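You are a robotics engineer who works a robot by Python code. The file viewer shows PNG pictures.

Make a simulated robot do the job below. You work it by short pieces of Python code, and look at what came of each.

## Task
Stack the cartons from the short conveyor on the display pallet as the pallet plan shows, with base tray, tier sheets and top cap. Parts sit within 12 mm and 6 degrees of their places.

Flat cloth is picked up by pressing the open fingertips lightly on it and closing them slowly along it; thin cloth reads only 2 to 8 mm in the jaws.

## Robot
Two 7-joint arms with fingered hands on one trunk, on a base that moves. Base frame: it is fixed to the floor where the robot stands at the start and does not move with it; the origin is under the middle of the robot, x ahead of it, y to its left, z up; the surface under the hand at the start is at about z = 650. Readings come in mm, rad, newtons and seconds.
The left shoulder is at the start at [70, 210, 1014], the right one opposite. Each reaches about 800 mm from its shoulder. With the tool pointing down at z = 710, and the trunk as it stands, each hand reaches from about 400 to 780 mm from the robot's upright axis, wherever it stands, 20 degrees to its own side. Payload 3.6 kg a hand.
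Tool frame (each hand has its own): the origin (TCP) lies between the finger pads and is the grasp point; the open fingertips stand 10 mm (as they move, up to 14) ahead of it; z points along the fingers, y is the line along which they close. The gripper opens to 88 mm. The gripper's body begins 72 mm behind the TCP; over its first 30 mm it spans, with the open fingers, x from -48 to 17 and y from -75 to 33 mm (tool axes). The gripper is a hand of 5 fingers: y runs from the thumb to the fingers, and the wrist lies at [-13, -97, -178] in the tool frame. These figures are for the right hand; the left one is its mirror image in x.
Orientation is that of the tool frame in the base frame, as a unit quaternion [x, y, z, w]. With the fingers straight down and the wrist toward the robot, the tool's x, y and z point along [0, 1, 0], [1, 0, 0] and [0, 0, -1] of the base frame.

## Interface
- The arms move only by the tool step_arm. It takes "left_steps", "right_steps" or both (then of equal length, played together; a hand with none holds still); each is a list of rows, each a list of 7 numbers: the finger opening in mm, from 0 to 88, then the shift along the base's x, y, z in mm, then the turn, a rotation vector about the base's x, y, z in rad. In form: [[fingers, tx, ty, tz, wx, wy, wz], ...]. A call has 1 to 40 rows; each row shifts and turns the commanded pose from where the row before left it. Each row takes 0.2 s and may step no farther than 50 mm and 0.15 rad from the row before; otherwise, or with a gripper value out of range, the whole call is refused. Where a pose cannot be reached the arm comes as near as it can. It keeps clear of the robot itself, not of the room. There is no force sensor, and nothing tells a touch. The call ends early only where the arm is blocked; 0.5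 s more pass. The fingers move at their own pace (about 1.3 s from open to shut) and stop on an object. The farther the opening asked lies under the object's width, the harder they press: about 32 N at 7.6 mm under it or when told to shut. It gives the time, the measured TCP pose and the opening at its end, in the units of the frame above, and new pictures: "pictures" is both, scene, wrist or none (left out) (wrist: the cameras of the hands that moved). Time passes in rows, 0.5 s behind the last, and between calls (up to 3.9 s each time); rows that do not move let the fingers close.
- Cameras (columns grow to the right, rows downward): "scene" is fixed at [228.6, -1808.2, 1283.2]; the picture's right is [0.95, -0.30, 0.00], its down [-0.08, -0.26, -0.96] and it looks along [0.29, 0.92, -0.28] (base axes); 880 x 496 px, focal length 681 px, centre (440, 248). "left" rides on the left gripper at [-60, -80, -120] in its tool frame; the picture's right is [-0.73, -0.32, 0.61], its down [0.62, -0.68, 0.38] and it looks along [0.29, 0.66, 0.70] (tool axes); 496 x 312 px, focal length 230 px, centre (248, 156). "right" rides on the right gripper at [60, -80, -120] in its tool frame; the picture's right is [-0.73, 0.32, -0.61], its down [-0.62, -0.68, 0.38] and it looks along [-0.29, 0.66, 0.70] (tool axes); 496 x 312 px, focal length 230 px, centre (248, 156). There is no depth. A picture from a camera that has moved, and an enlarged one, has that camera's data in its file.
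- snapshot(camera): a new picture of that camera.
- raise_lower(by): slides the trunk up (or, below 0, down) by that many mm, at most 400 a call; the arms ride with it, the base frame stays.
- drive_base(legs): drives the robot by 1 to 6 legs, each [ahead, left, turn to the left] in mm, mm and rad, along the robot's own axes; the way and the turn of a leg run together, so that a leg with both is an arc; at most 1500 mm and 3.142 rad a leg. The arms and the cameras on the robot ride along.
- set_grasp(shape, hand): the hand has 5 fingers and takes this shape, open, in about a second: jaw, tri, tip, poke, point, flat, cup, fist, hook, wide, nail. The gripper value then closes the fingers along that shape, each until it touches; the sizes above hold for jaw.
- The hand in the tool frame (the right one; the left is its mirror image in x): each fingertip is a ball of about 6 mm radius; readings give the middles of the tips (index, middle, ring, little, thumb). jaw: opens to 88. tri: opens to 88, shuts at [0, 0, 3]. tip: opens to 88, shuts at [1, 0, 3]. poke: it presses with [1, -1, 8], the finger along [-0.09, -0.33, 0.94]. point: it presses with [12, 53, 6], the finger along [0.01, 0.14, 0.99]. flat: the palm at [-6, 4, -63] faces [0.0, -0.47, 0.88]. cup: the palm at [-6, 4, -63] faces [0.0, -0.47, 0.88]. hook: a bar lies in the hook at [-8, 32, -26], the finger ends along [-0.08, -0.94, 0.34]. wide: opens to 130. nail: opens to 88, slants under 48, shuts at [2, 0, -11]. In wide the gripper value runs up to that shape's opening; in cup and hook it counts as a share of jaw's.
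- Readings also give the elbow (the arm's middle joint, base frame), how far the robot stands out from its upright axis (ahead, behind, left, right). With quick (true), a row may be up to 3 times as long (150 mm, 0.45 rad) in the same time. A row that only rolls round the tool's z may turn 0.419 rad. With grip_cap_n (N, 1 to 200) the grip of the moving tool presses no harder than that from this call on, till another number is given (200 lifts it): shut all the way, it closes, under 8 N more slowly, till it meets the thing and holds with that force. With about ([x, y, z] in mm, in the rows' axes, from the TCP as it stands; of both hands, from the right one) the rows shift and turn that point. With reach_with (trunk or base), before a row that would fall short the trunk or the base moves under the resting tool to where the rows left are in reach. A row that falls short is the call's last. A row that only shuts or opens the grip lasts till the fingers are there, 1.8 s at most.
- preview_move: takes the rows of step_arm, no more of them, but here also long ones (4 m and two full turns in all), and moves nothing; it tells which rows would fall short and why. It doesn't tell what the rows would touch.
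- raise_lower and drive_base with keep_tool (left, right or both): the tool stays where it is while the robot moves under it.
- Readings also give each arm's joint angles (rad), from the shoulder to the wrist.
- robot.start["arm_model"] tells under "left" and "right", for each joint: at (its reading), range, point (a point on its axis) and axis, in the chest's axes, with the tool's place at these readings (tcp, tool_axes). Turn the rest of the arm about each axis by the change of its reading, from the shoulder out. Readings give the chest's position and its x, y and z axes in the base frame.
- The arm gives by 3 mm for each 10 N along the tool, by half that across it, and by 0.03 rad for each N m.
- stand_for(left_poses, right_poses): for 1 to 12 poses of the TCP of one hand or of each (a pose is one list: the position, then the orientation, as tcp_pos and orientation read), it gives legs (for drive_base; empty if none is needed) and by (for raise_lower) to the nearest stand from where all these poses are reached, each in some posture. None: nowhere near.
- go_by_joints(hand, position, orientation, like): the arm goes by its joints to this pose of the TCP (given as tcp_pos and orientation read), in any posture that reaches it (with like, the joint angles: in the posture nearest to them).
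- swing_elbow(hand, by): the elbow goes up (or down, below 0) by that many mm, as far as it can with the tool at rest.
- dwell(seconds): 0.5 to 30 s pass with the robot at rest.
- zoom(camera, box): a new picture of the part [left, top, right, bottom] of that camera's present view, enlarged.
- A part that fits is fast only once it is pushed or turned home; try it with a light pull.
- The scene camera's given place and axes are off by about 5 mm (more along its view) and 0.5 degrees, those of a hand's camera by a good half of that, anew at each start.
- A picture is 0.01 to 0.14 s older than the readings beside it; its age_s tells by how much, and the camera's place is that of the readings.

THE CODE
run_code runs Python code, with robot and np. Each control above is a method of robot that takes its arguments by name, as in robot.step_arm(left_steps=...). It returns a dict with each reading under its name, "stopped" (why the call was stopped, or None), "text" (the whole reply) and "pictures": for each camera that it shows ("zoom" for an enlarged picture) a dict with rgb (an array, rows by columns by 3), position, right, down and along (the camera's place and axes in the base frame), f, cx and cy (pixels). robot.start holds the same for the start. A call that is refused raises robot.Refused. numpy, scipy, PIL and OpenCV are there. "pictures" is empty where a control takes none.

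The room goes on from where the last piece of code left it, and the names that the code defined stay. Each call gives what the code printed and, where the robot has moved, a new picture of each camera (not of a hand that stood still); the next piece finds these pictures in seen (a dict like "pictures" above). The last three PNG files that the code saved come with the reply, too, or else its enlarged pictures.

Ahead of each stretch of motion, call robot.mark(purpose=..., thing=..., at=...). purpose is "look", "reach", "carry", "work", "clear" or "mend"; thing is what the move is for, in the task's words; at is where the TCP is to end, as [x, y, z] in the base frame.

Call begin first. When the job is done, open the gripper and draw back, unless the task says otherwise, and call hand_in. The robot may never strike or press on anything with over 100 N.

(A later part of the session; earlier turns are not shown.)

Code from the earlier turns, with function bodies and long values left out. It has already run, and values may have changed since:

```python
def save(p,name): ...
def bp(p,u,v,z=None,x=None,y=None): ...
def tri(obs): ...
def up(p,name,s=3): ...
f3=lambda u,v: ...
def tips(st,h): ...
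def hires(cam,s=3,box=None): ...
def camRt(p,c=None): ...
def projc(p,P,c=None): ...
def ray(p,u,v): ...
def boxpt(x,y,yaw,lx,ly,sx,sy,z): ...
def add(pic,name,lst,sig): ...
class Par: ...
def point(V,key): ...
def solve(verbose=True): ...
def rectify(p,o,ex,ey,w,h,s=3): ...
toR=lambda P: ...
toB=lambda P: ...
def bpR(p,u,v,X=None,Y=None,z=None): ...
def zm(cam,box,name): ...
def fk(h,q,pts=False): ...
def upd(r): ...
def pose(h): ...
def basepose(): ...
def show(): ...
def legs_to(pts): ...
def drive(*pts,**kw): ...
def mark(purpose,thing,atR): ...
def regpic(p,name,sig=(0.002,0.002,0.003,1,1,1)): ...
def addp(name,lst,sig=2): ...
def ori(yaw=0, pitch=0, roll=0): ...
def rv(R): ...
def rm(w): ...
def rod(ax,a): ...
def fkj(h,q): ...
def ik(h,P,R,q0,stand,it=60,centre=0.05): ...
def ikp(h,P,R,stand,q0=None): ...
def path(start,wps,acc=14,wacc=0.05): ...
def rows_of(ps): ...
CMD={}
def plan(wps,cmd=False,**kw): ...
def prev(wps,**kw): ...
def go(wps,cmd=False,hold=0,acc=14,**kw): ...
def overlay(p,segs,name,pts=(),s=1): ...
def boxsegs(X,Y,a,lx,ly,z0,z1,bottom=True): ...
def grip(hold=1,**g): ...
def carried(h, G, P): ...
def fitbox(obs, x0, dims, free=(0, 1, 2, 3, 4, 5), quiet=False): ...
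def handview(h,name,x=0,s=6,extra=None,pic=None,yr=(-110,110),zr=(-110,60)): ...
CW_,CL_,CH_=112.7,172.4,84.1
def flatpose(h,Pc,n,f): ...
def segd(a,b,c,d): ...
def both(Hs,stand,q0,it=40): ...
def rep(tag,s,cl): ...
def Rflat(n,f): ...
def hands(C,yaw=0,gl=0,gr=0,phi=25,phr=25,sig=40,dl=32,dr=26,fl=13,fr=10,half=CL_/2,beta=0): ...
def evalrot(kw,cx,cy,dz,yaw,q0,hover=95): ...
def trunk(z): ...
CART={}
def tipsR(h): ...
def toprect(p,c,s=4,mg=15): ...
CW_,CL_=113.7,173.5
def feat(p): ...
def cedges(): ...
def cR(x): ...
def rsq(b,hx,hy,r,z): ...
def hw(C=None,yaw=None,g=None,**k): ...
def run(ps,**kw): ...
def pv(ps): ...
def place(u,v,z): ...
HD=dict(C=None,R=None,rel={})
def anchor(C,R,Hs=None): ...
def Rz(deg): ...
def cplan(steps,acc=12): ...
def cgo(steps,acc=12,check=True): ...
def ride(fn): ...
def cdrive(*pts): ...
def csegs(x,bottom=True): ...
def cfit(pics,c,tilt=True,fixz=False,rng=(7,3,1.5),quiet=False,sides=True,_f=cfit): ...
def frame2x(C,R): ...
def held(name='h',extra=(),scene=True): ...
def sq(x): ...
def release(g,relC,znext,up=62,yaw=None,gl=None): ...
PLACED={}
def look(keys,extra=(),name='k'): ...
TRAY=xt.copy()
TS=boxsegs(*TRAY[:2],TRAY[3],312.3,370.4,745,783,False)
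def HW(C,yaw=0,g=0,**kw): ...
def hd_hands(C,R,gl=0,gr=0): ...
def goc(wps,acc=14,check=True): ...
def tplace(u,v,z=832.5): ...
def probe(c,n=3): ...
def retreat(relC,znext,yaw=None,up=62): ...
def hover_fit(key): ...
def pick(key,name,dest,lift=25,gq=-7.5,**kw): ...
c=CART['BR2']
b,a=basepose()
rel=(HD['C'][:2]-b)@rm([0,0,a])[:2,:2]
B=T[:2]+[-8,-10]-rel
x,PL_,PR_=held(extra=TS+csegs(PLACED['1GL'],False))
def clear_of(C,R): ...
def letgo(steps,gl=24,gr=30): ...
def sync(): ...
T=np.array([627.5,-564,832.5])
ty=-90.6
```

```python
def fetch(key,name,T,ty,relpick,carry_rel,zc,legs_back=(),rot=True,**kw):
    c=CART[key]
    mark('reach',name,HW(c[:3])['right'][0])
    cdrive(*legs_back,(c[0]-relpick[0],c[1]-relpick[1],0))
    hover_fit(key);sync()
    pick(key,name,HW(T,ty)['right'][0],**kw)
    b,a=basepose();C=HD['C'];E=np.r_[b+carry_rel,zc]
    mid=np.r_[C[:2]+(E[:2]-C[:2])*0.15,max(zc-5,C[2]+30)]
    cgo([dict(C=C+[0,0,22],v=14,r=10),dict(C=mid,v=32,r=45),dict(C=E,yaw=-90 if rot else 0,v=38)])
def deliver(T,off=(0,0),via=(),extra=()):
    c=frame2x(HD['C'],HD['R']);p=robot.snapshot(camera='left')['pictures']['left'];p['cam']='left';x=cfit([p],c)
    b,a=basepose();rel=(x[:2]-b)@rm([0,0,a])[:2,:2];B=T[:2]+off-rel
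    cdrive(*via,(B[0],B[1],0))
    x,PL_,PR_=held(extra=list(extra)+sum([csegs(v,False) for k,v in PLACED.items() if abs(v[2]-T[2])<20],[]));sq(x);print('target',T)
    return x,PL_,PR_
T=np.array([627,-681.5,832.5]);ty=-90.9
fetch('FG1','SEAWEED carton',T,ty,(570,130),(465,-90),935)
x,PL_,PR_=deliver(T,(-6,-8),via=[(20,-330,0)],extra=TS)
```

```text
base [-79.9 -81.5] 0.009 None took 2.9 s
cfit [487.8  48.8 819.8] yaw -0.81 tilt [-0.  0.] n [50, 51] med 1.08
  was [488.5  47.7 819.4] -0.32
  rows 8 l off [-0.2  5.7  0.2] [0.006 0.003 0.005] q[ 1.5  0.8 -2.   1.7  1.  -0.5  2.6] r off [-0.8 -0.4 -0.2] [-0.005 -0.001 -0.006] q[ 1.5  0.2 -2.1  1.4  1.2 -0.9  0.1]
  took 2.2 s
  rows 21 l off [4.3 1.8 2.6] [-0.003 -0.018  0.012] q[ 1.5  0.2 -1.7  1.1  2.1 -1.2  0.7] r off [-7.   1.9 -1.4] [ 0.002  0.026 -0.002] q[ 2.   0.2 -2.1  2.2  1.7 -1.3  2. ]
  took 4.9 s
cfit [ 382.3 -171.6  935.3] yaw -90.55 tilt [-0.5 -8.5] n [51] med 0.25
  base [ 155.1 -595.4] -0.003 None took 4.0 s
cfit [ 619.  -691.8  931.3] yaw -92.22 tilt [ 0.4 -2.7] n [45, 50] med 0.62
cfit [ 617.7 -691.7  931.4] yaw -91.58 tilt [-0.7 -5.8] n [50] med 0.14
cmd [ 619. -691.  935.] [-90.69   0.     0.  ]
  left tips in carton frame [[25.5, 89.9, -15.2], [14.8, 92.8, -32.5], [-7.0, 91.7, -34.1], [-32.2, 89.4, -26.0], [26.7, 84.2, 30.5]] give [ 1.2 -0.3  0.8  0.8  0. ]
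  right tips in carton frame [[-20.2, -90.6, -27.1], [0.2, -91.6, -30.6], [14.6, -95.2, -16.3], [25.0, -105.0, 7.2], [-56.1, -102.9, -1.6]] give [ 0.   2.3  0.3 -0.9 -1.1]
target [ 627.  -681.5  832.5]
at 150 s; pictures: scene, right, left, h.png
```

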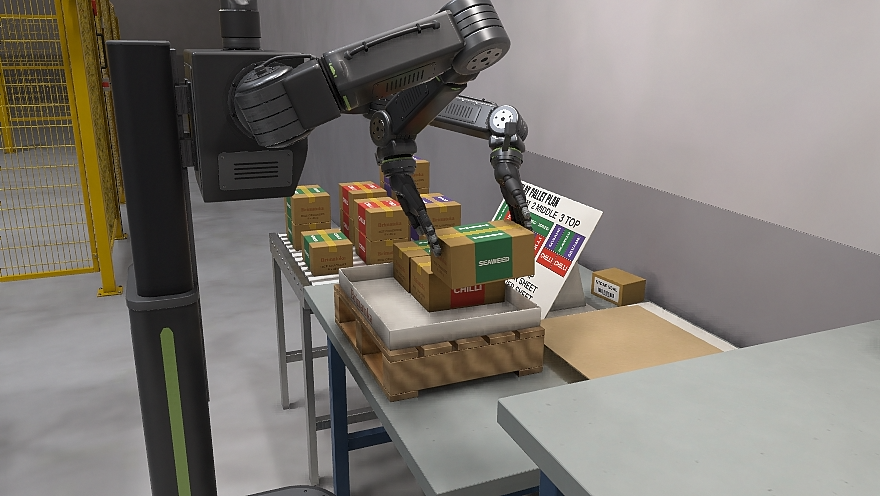

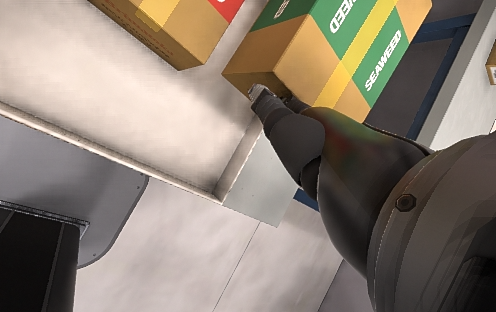

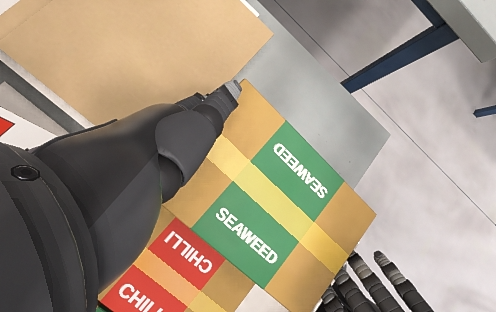

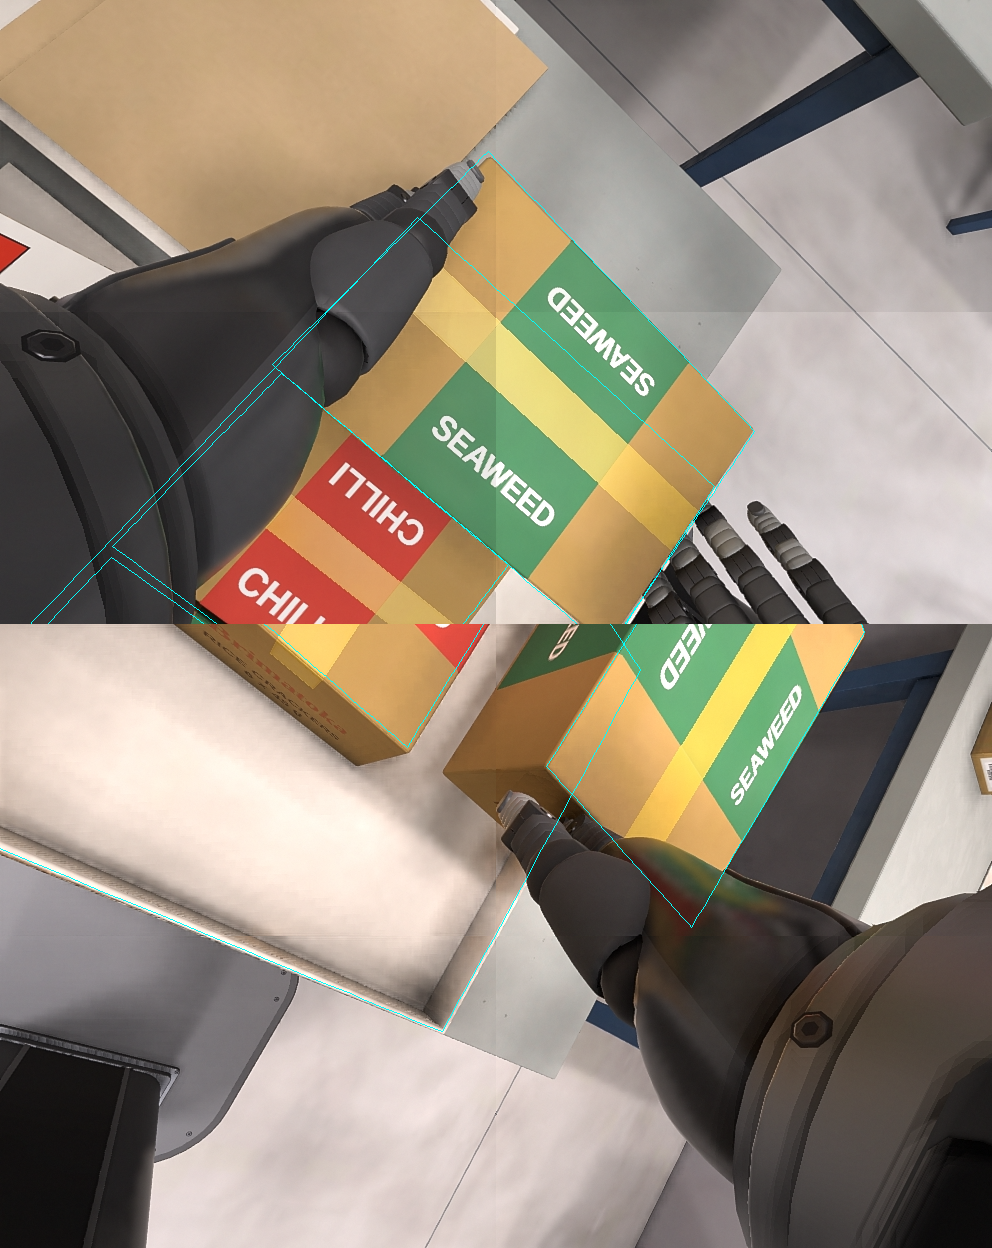

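```python
T=np.array([627,-682,832.5]);ty=-90.9
x[5]*=0.5;anchor(x[:3],cR(x))
mark('carry','SEAWEED carton',HW(T,ty)['right'][0])
letgo([dict(C=T+[-7,-7,74],yaw=ty,v=20,r=10),dict(C=T+[-7,-1,48],v=16,r=8),dict(C=T+[-6,0,25],v=12,r=8),dict(C=T+[0,0,8],v=10,r=4),dict(C=T+[0,0,-1],v=6)])
mark('clear','SEAWEED carton',HW([*(basepose()[0]+[640,30]),965])['right'][0])
retreat((640,30),965,yaw=-90)
PLACED['1GR']=np.r_[T,np.radians(ty)]
_=look(['1GL','1R','1GR'],TS)
b,a=basepose()
for kw in(dict(),dict(phi=35,phr=30)):
  for z in(903,819):
    for dx in(700,720):
        H=HW(np.r_[b+[dx,25],z],0,0,**kw);print(kw,z,dx,pv(path({h:(*pose(h),0) for h in H},[H])))
```

```text
rows 13 l off [2.5 1.2 0.3] [-0.001  0.003  0.   ] q[ 1.3 -0.  -1.6  0.6  2.  -1.3  0.4] r off [ 1.8 -0.5  1.1] [-0.006  0.001 -0.003] q[ 1.8  0.1 -2.3  2.1  1.5 -1.2  2.2]
  took 3.8 s
  finger clearance [15.2 20.3]
  rows 16 l off [-0.4  1.3 -0.6] [-0.003  0.003  0.001] q[ 1.8  0.6 -2.   1.6  1.5 -0.7  2.5] r off [2.2 1.5 1.1] [-0.001 -0.003 -0.002] q[ 1.8  0.5 -2.1  1.4  1.6 -1.  -0.5]
  took 4.6 s
1GL cfit [ 628.7 -446.8  833.6] yaw -91.43 tilt [0. 0.] n [73] med 0.39
    u,v [ 62.8 120.8]
1R cfit [ 629.7 -563.3  832.8] yaw -91.63 tilt [0. 0.] n [28, 5, 67] med 0.36
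    u,v [63.4  4.3]
1GR cfit [ 626.3 -679.6  833. ] yaw -90.45 tilt [0. 0.] n [2, 27, 79] med 0.34
    u,v [  59.6 -111.9]
{} 903 700 True
{} 903 720 True
{} 819 700 True
{} 819 720 True
{'phi': 35, 'phr': 30} 903 700 True
{'phi': 35, 'phr': 30} 903 720 True
{'phi': 35, 'phr': 30} 819 700 True
{'phi': 35, 'phr': 30} 819 720 True
at 158 s; pictures: scene, right, left, ks.png, k.png
```

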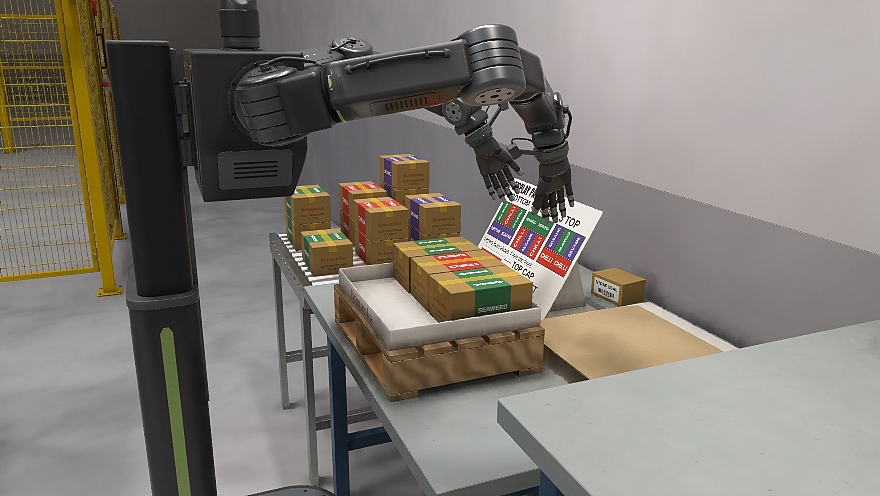

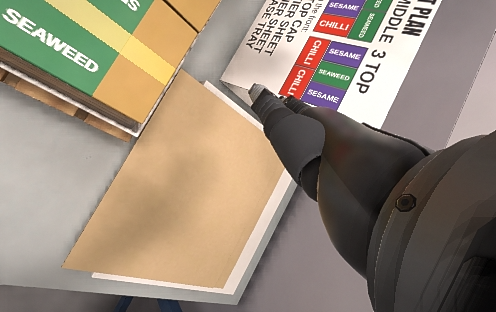

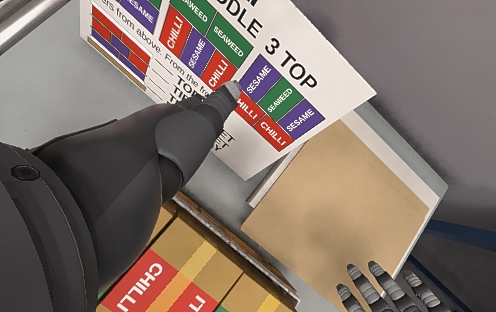

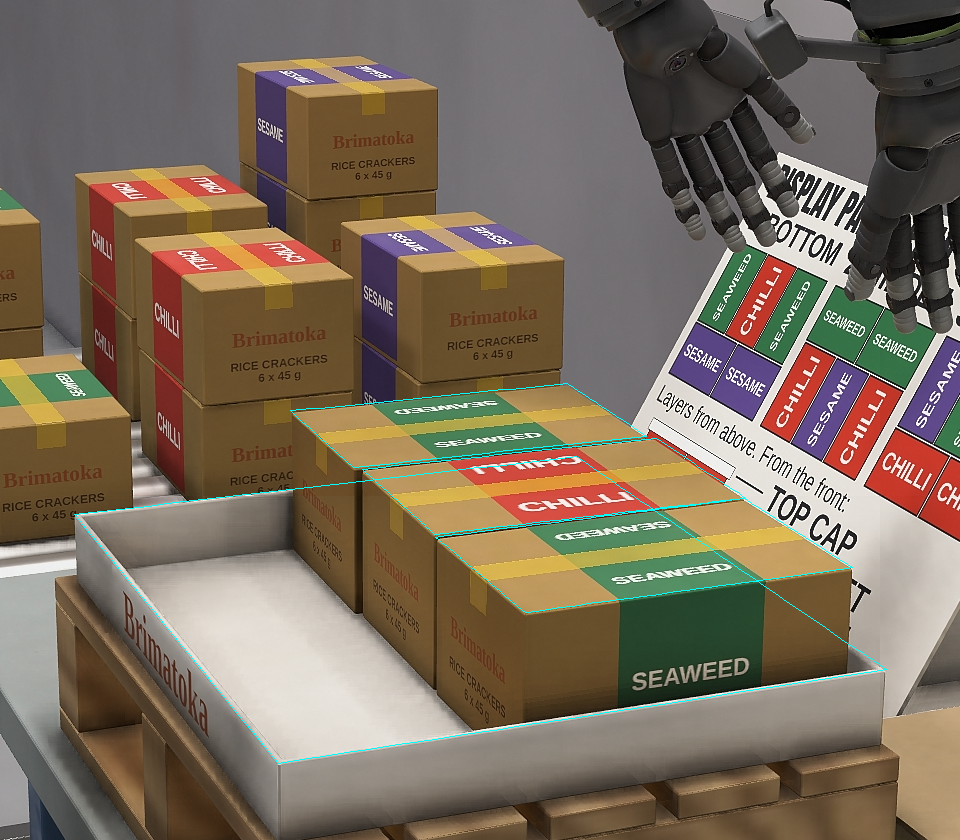

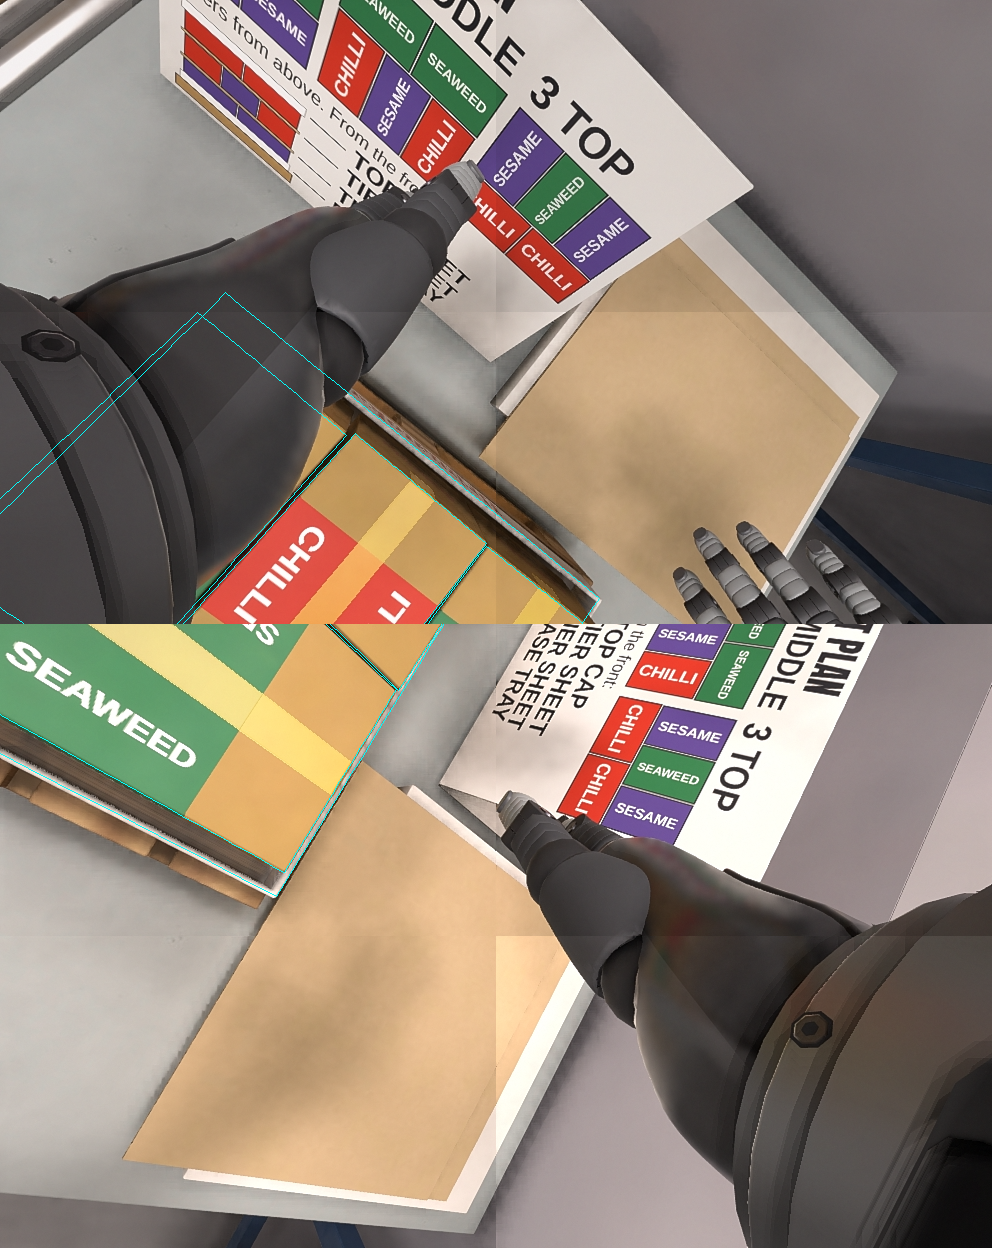

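```python
T=np.array([481,-470.5,832.5]);ty=-0.7
def fetch(key,name,T,ty,relpick,carry_rel,zc,legs_back=(),rot=True,zh=None,**kw):
    c=CART[key]
    mark('reach',name,HW(c[:3])['right'][0])
    cdrive(*legs_back,(c[0]-relpick[0],c[1]-relpick[1],0))
    hover_fit(key);sync();c=CART[key];yw=np.degrees(c[3])
    goc([HW(c[:3]+[0,0,54],yw,13,v=35,r=14,**kw),HW(c[:3],yw,8,v=25,r=6,**kw),HW(c[:3],yw,-7.5,v=6,**kw)])
    anchor(c[:3],Rz(yw),CMD)
    mark('carry',name,HW(T,ty)['right'][0])
    b,a=basepose();C=HD['C'];E=np.r_[b+carry_rel,zc]
    mid=np.r_[C[:2],max(min(zc,C[2]+110),C[2]+32)]
    cgo([dict(C=C+[0,0,16],v=14,r=8),dict(C=mid,v=32,r=14 if mid[2]-C[2]<60 else 20),dict(C=E,yaw=-90 if rot else 0,v=38)])
fetch('BP2','SESAME carton',T,ty,(722,30),(600,-90),938,legs_back=[(90,-400,0)],rot=False)
x,PL_,PR_=deliver(T,(-6,-10),extra=TS)
```

```text
base [ 99.8 278. ] -0.004 None took 5.2 s
cfit [819.  304.3 905. ] yaw 0.51 tilt [-0. -0.] n [52, 68] med 1.04
  was [820.4 309.1 903.5] 0.71
  rows 9 l off [ 0.5  5.5 -0.4] [0.006 0.003 0.001] q[ 1.6  0.3 -2.   1.   1.7 -0.7  2.1] r off [ 1.7 -1.2  1.3] [-0.002 -0.002 -0.005] q[ 1.5  0.2 -2.   0.7  1.7 -1.  -0.9]
  took 2.4 s
  rows 9 l off [ 0.8  6.2 -1.8] [0.015 0.003 0.009] q[ 1.8  0.3 -2.1  1.6  1.3 -0.8  2.9] r off [-0.6 -5.4 -2.7] [-0.018  0.009 -0.005] q[ 1.8  0.8 -2.2  1.6  1.5 -0.9 -0.5]
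  took 2.5 s
cfit [698.1 191.4 936.2] yaw -0.34 tilt [ 4.5 -1.3] n [50] med 0.11
  base [-123.2 -399.6] 0.003 None took 4.9 s
cfit [ 475.5 -486.7  936.3] yaw -1.05 tilt [ 1.  -0.8] n [39, 49] med 0.61
cfit [ 476.  -488.8  934.6] yaw -0.40 tilt [ 3.3 -1.5] n [50] med 0.07
cmd [ 477.4 -485.4  938. ] [0.4 0.  0. ]
  left tips in carton frame [[29.8, 89.5, -17.1], [17.6, 92.3, -34.6], [-1.8, 91.5, -36.3], [-29.6, 90.3, -27.2], [31.9, 81.0, 27.8]] give [-0.2 -0.9  0.3 -0.9  0. ]
  right tips in carton frame [[-17.2, -91.9, -33.7], [4.6, -93.7, -35.0], [18.0, -99.0, -24.2], [28.9, -109.8, -1.4], [-52.4, -106.2, -7.8]] give [-1.4 -0.   0.3 -0.9 -1.1]
target [ 481.  -470.5  832.5]
at 173 s; pictures: scene, right, left, h.png
```

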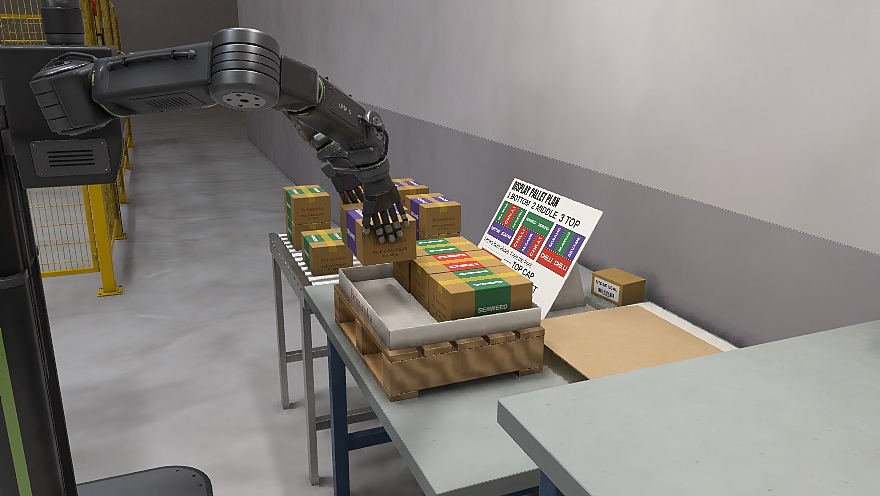

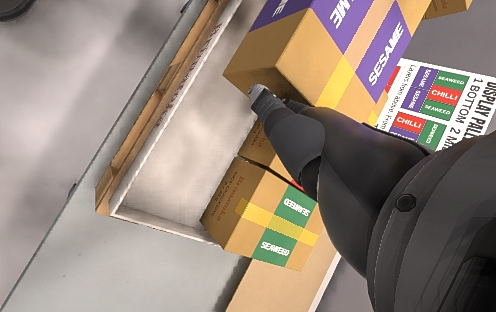

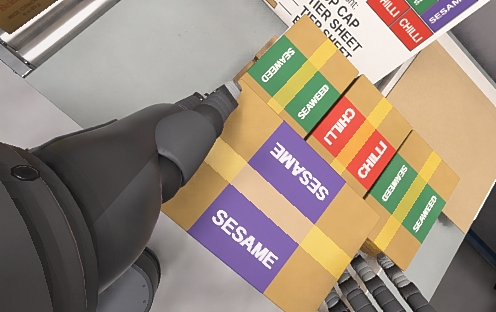

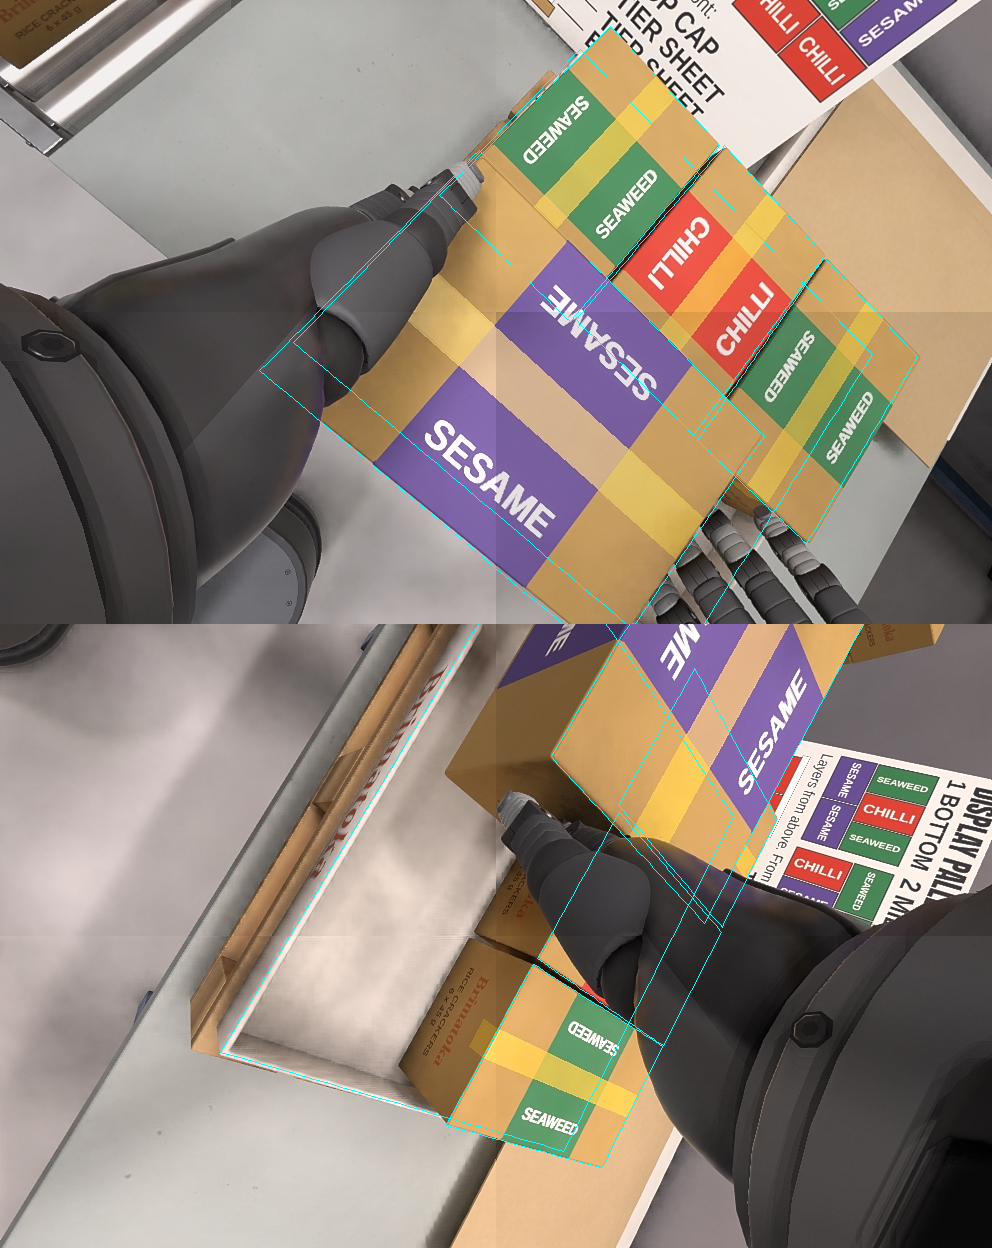

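```python
anchor(x[:3],cR(x*[1,1,1,1,.5,1]))
mark('carry','SESAME carton',HW(T,ty)['right'][0])
letgo([dict(C=T+[-5,-11,74],yaw=ty,v=20,r=10),dict(C=T+[0,-10,48],v=15,r=8),dict(C=T+[0,-9,24],v=11,r=8),dict(C=T+[0,0,8],v=9,r=4),dict(C=T+[0,0,-1],v=6)])
mark('clear','SESAME carton',HW([*(basepose()[0]+[640,30]),900])['right'][0])
retreat((640,30),900)
PLACED['1PL']=np.r_[T,np.radians(ty)]
PL_,PR_,PS_=look(['1GL','1R','1GR','1PL'],TS)
```

```text
rows 14 l off [-0.3 -0.9 -0. ] [ 0.001  0.002 -0.008] q[ 1.3  0.4 -1.8  1.4  1.  -0.8  2.8] r off [-0.4  0.4 -0.8] [-0.002 -0.001 -0.002] q[ 1.6  0.7 -2.2  1.5  1.4 -0.8 -0.5]
  took 4.3 s
  finger clearance [13.2 19.9]
  rows 7 l off [-1.1 -1.1  0.5] [-0.001  0.005 -0.004] q[ 1.4  0.6 -1.7  1.5  1.2 -0.8  2.4] r off [-1.4  0.1 -1.1] [-0.006  0.003 -0.006] q[ 1.6  0.5 -2.   1.4  1.5 -0.9 -0.4]
  took 3.0 s
1GL cfit [ 629.3 -445.8  833. ] yaw -91.72 tilt [-0.  0.] n [72, 6, 69] med 0.50
    u,v [ 63.4 121.9]
1R cfit [ 628.2 -563.   834.1] yaw -91.64 tilt [-0. -0.] n [63, 60, 64] med 0.79
    u,v [61.9  4.7]
1GR cfit [ 625.6 -680.8  833.6] yaw -90.48 tilt [-0. -0.] n [36, 36, 77] med 0.41
    u,v [  58.9 -113.2]
1PL cfit [ 479.9 -471.2  832.9] yaw -0.39 tilt [-0.  0.] n [36, 59, 74] med 0.29
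    u,v [-86.  97.]
at 180 s; pictures: scene, right, left, ks.png, k.png
```

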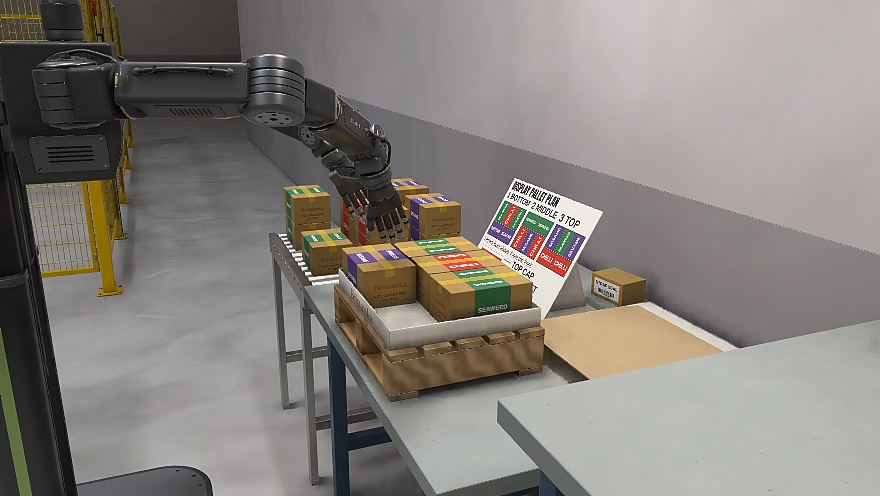

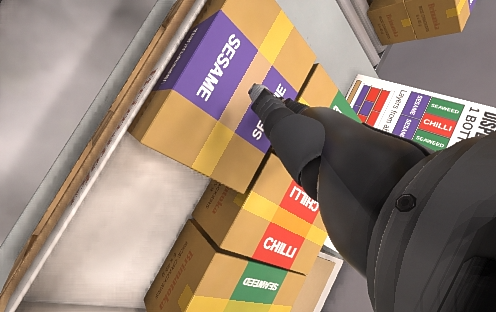

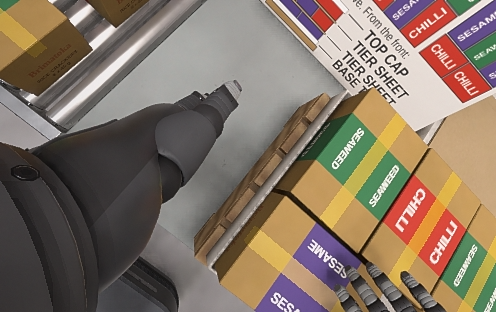

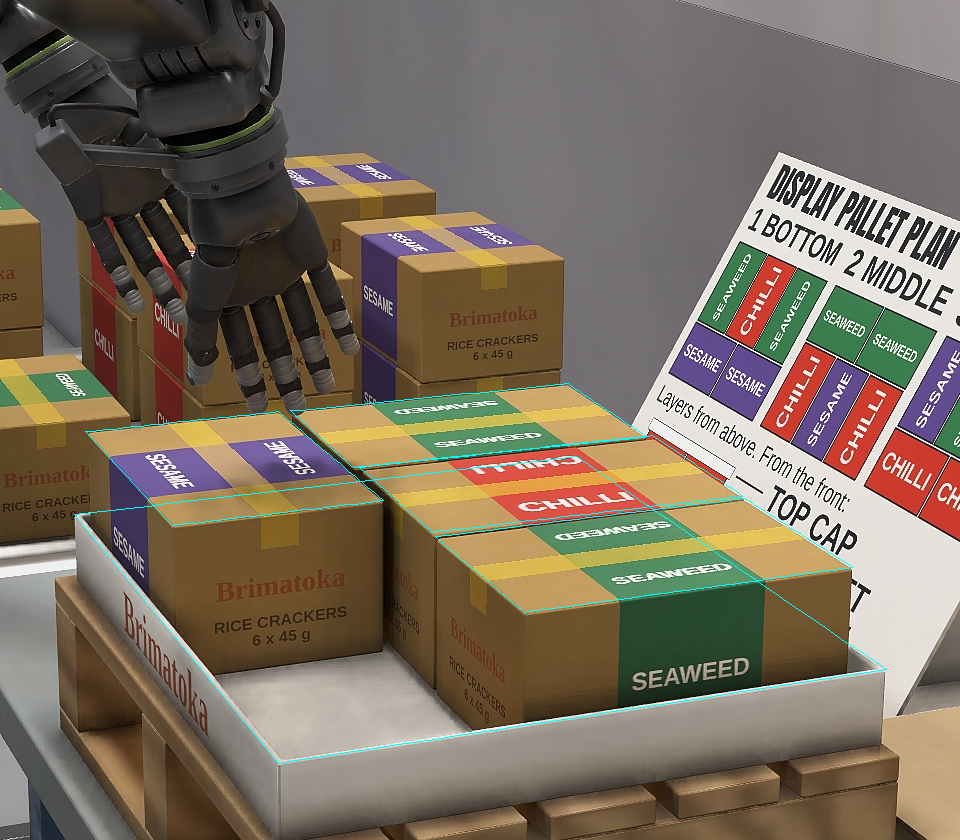

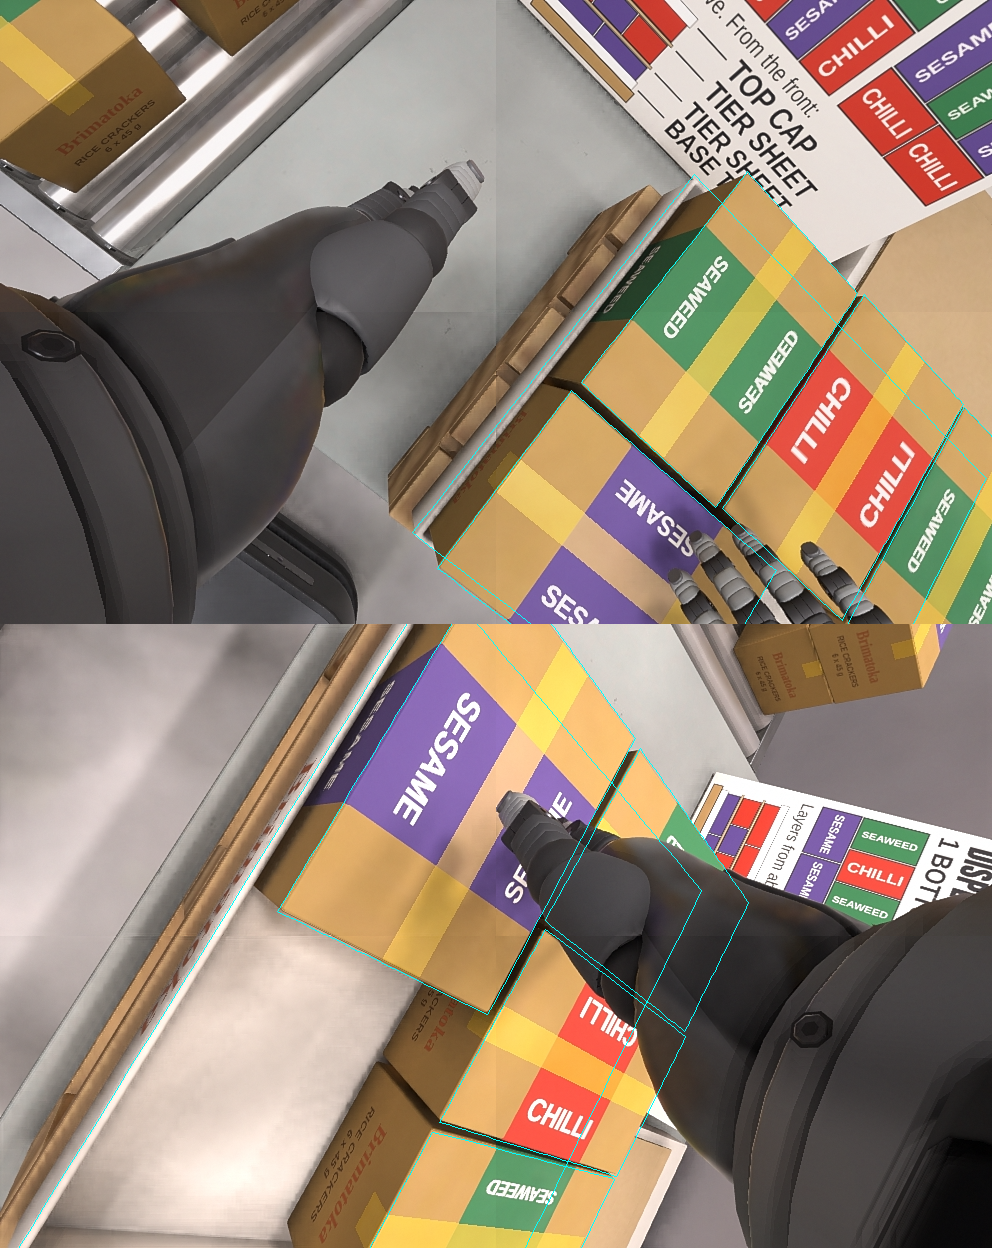

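```python
TRAY[0]-=1.3;TS=boxsegs(*TRAY[:2],TRAY[3],312.3,370.4,745,783,False)
T=np.array([478.7,-658.5,832.5]);ty=-0.5
fetch('FP1','SESAME carton',T,ty,(722,30),(600,-90),940,rot=False,phi=25,dl=27,dr=24,fl=15)
x,PL_,PR_=deliver(T,(-5,3),extra=TS)
```

```text
base [99.2 14.3] 0.0 None took 2.7 s
cfit [817.2  48.1 820.9] yaw -0.59 tilt [-0. -0.] n [50, 71] med 1.13
  was [818.3  46.7 819.4] -0.07
  rows 9 l off [ 0.6  1.7 -1.2] [ 0.012 -0.005  0.001] q[ 1.3  0.2 -1.6  0.7  1.6 -0.8  1.9] r off [ 1.8 -4.5 -0.9] [-0.006  0.     0.003] q[ 1.4  0.  -1.9  0.4  1.7 -0.9 -1. ]
  took 2.4 s
  rows 11 l off [ 0.8  1.4 -2.1] [0.013 0.004 0.003] q[ 1.6  0.3 -1.8  1.5  1.3 -1.   2.7] r off [ 0.2 -8.3 -0.7] [-0.016  0.006 -0.008] q[ 1.8  0.8 -2.   1.6  1.5 -1.  -0.5]
  took 3.1 s
cfit [700.7 -80.9 939.6] yaw -0.23 tilt [3.9 0.5] n [50] med 0.10
  base [-123.9 -570.4] 0.004 None took 4.5 s
cfit [ 473.4 -661.2  937. ] yaw -0.33 tilt [-0.2 -2.3] n [46, 49] med 0.52
cfit [ 473.3 -663.3  934.7] yaw -0.31 tilt [ 2.4 -2.6] n [50] med 0.03
cmd [ 477.1 -653.8  940. ] [0.63 0.   0.  ]
  left tips in carton frame [[28.6, 87.5, -8.8], [14.6, 90.2, -23.9], [-5.4, 89.8, -23.2], [-30.4, 88.4, -12.2], [35.6, 80.0, 35.9]] give [1.7 1.2 1.9 0.8 0. ]
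  right tips in carton frame [[-18.4, -94.3, -22.8], [2.5, -92.9, -25.4], [16.8, -97.9, -12.9], [28.0, -109.2, 9.5], [-53.4, -104.7, 4.9]] give [ 2.7  1.6  0.3 -0.9 -1.1]
target [ 478.7 -658.5  832.5]
at 193 s; pictures: scene, right, left, h.png
```

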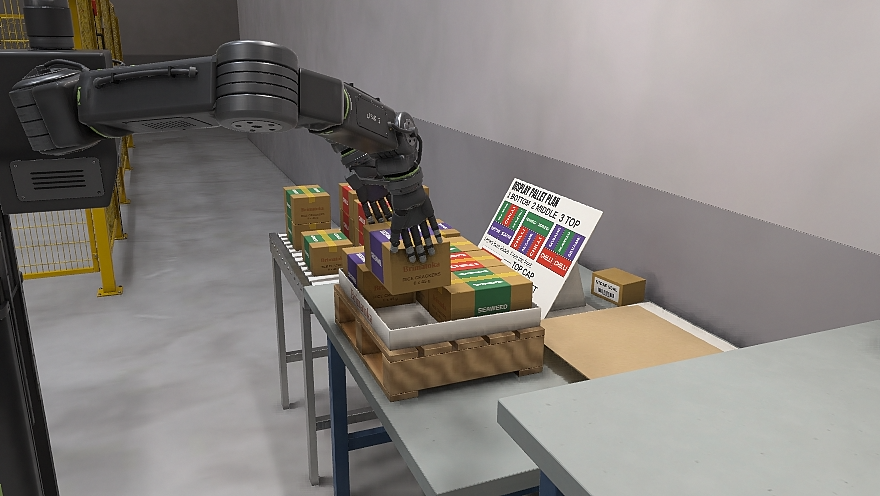

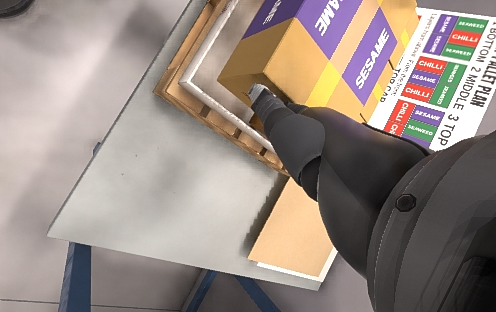

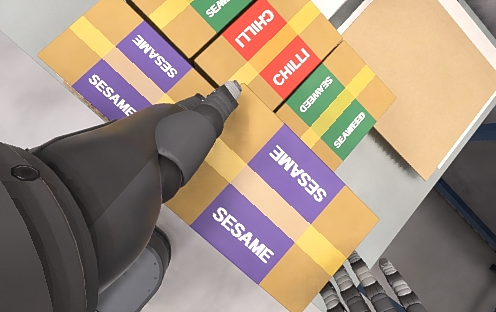

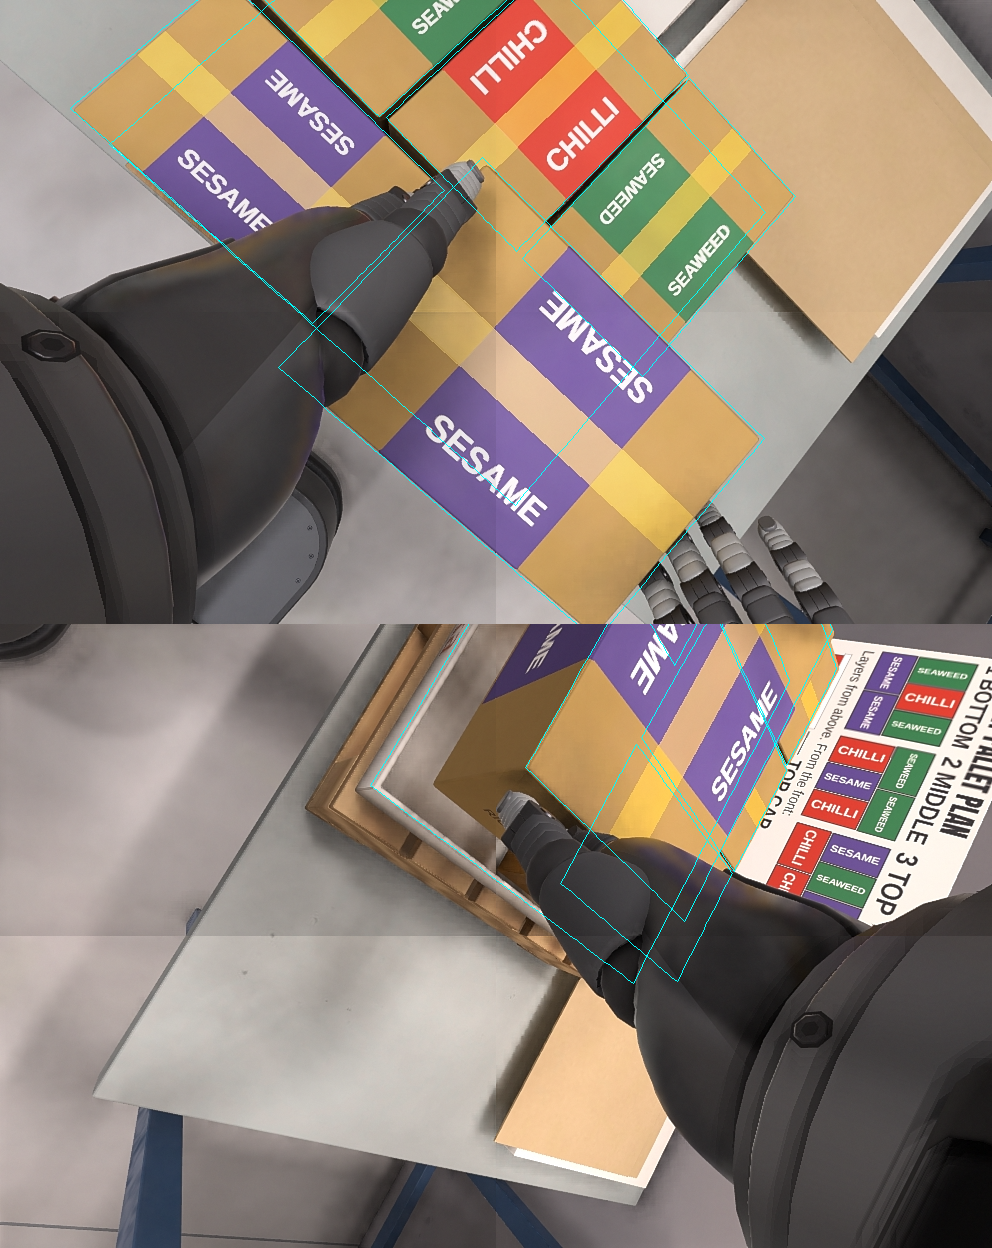

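```python
q=hires('right',5,[140,40,300,180]);save(q,'q.png')
xr=cfit([PR_],x,rng=(4,2,1.5));xl=cfit([PL_],x,rng=(4,2,1.5))
for k in('1PL','1R','1GR'): cfit([PL_],PLACED[k],tilt=False,fixz=True,rng=(4,2))
p=zm('scene',[365,225,485,365],'s9');overlay(p,csegs(x)+TS,'s9.png')
```

```text
cfit [ 474.5 -661.4  937.3] yaw -1.08 tilt [ 0.  -2.5] n [49] med 0.45
cfit [ 473.3 -663.3  934.7] yaw -0.31 tilt [ 2.4 -2.5] n [50] med 0.04
cfit [ 479.5 -471.4  832.9] yaw -0.21 tilt [-0. -0.] n [42] med 0.28
cfit [ 628.2 -563.   834.1] yaw -91.43 tilt [0. 0.] n [53] med 0.65
cfit [ 625.2 -679.7  833.6] yaw -90.36 tilt [-0.  0.] n [50] med 0.69
at 193 s; pictures: q.png, s9.png
```

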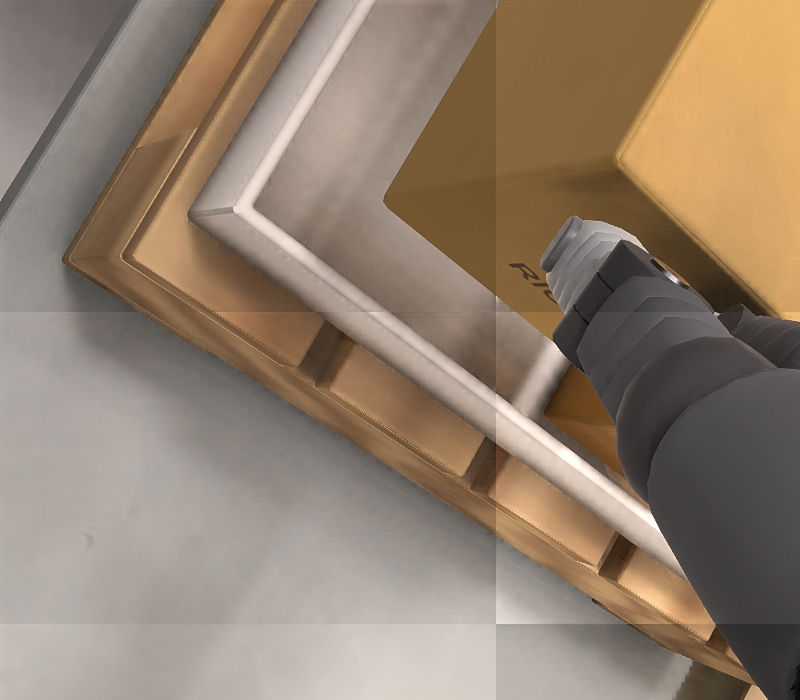

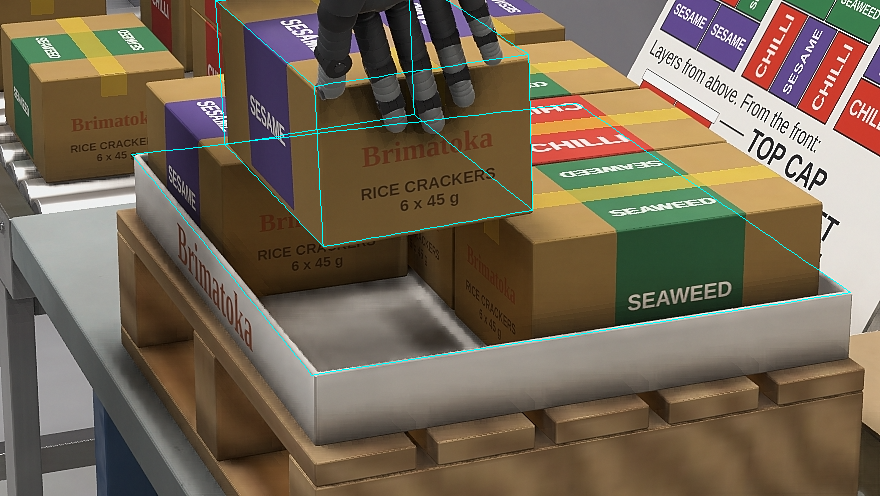

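```python
ci=bpR(q,255,206,z=782.5);print('inner corner',ci,'outer',bpR(q,234,209,z=782.5),'foot',bpR(q,187,216,z=744.5),'pallet',bpR(q,131,260,z=744.5),boxpt(566.4,-568,.003,319.4,397.8,-1,-1,0))
YW=ci[1]-0.5;XS=(ci[0]+539.3)/2+0.3;print(YW,XS)
def tilted(X,yE,zE,deg):
    R=rm([np.radians(deg),0,0])@Rz(ty);E=np.array([X,yE,748.4+zE]);return dict(C=E+R@[0,CL_/2,CH_],R=R)
anchor(x[:3],cR(x))
mark('carry','SESAME carton',HW(T,ty)['right'][0])
cgo([dict(tilted(XS-4,YW+6,72,4),v=18,r=8),dict(tilted(XS,YW+8,46,5),v=14,r=6),dict(tilted(XS,YW+7.5,26,5),v=10)])
x,PL_,PR_=held(extra=TS+csegs(PLACED['1PL'],False));sq(x)
p=zm('scene',[365,225,485,365],'s9');overlay(p,csegs(x)+TS,'s9.png')
```

```text
inner corner [ 417.92  -744.966  782.5  ] outer [ 414.015 -748.727  782.5  ] foot [ 413.959 -748.909  744.5  ] pallet [ 407.583 -767.458  744.5  ] [ 407.297 -767.378    0.   ]
-745.4657122782128 478.9098304621687
  rows 7 l off [-2.2 -2.  -2.8] [ 0.012  0.001 -0.003] q[ 1.5  0.2 -1.8  1.3  1.3 -1.   2.7] r off [ -4.1 -12.8  -0.3] [-0.013  0.006 -0.014] q[ 1.6  0.8 -2.1  1.5  1.6 -0.8 -0.6]
  took 2.0 s
cfit [ 479.6 -656.2  867.1] yaw -0.56 tilt [ 3.  -2.2] n [34, 48] med 0.33
cfit [ 479.5 -658.3  864.2] yaw -0.45 tilt [ 5.8 -2.4] n [50] med 0.05
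cmd [ 479.7 -658.9  865.7] [-0.5  5.   0. ]
  left tips in carton frame [[28.4, 88.7, -9.0], [14.5, 89.5, -25.6], [-6.4, 89.7, -22.1], [-30.8, 90.2, -10.6], [36.9, 75.8, 33.9]] give [-2.6 -0.4 -0.7 -3.8  0. ]
  right tips in carton frame [[-20.4, -91.7, -22.2], [-0.4, -93.9, -24.7], [15.2, -99.7, -15.1], [27.3, -112.0, 6.3], [-54.2, -107.4, 5.0]] give [-1.4  0.2  0.3 -0.9 -1.1]
at 195 s; pictures: scene, right, left, h.png, s9.png
```

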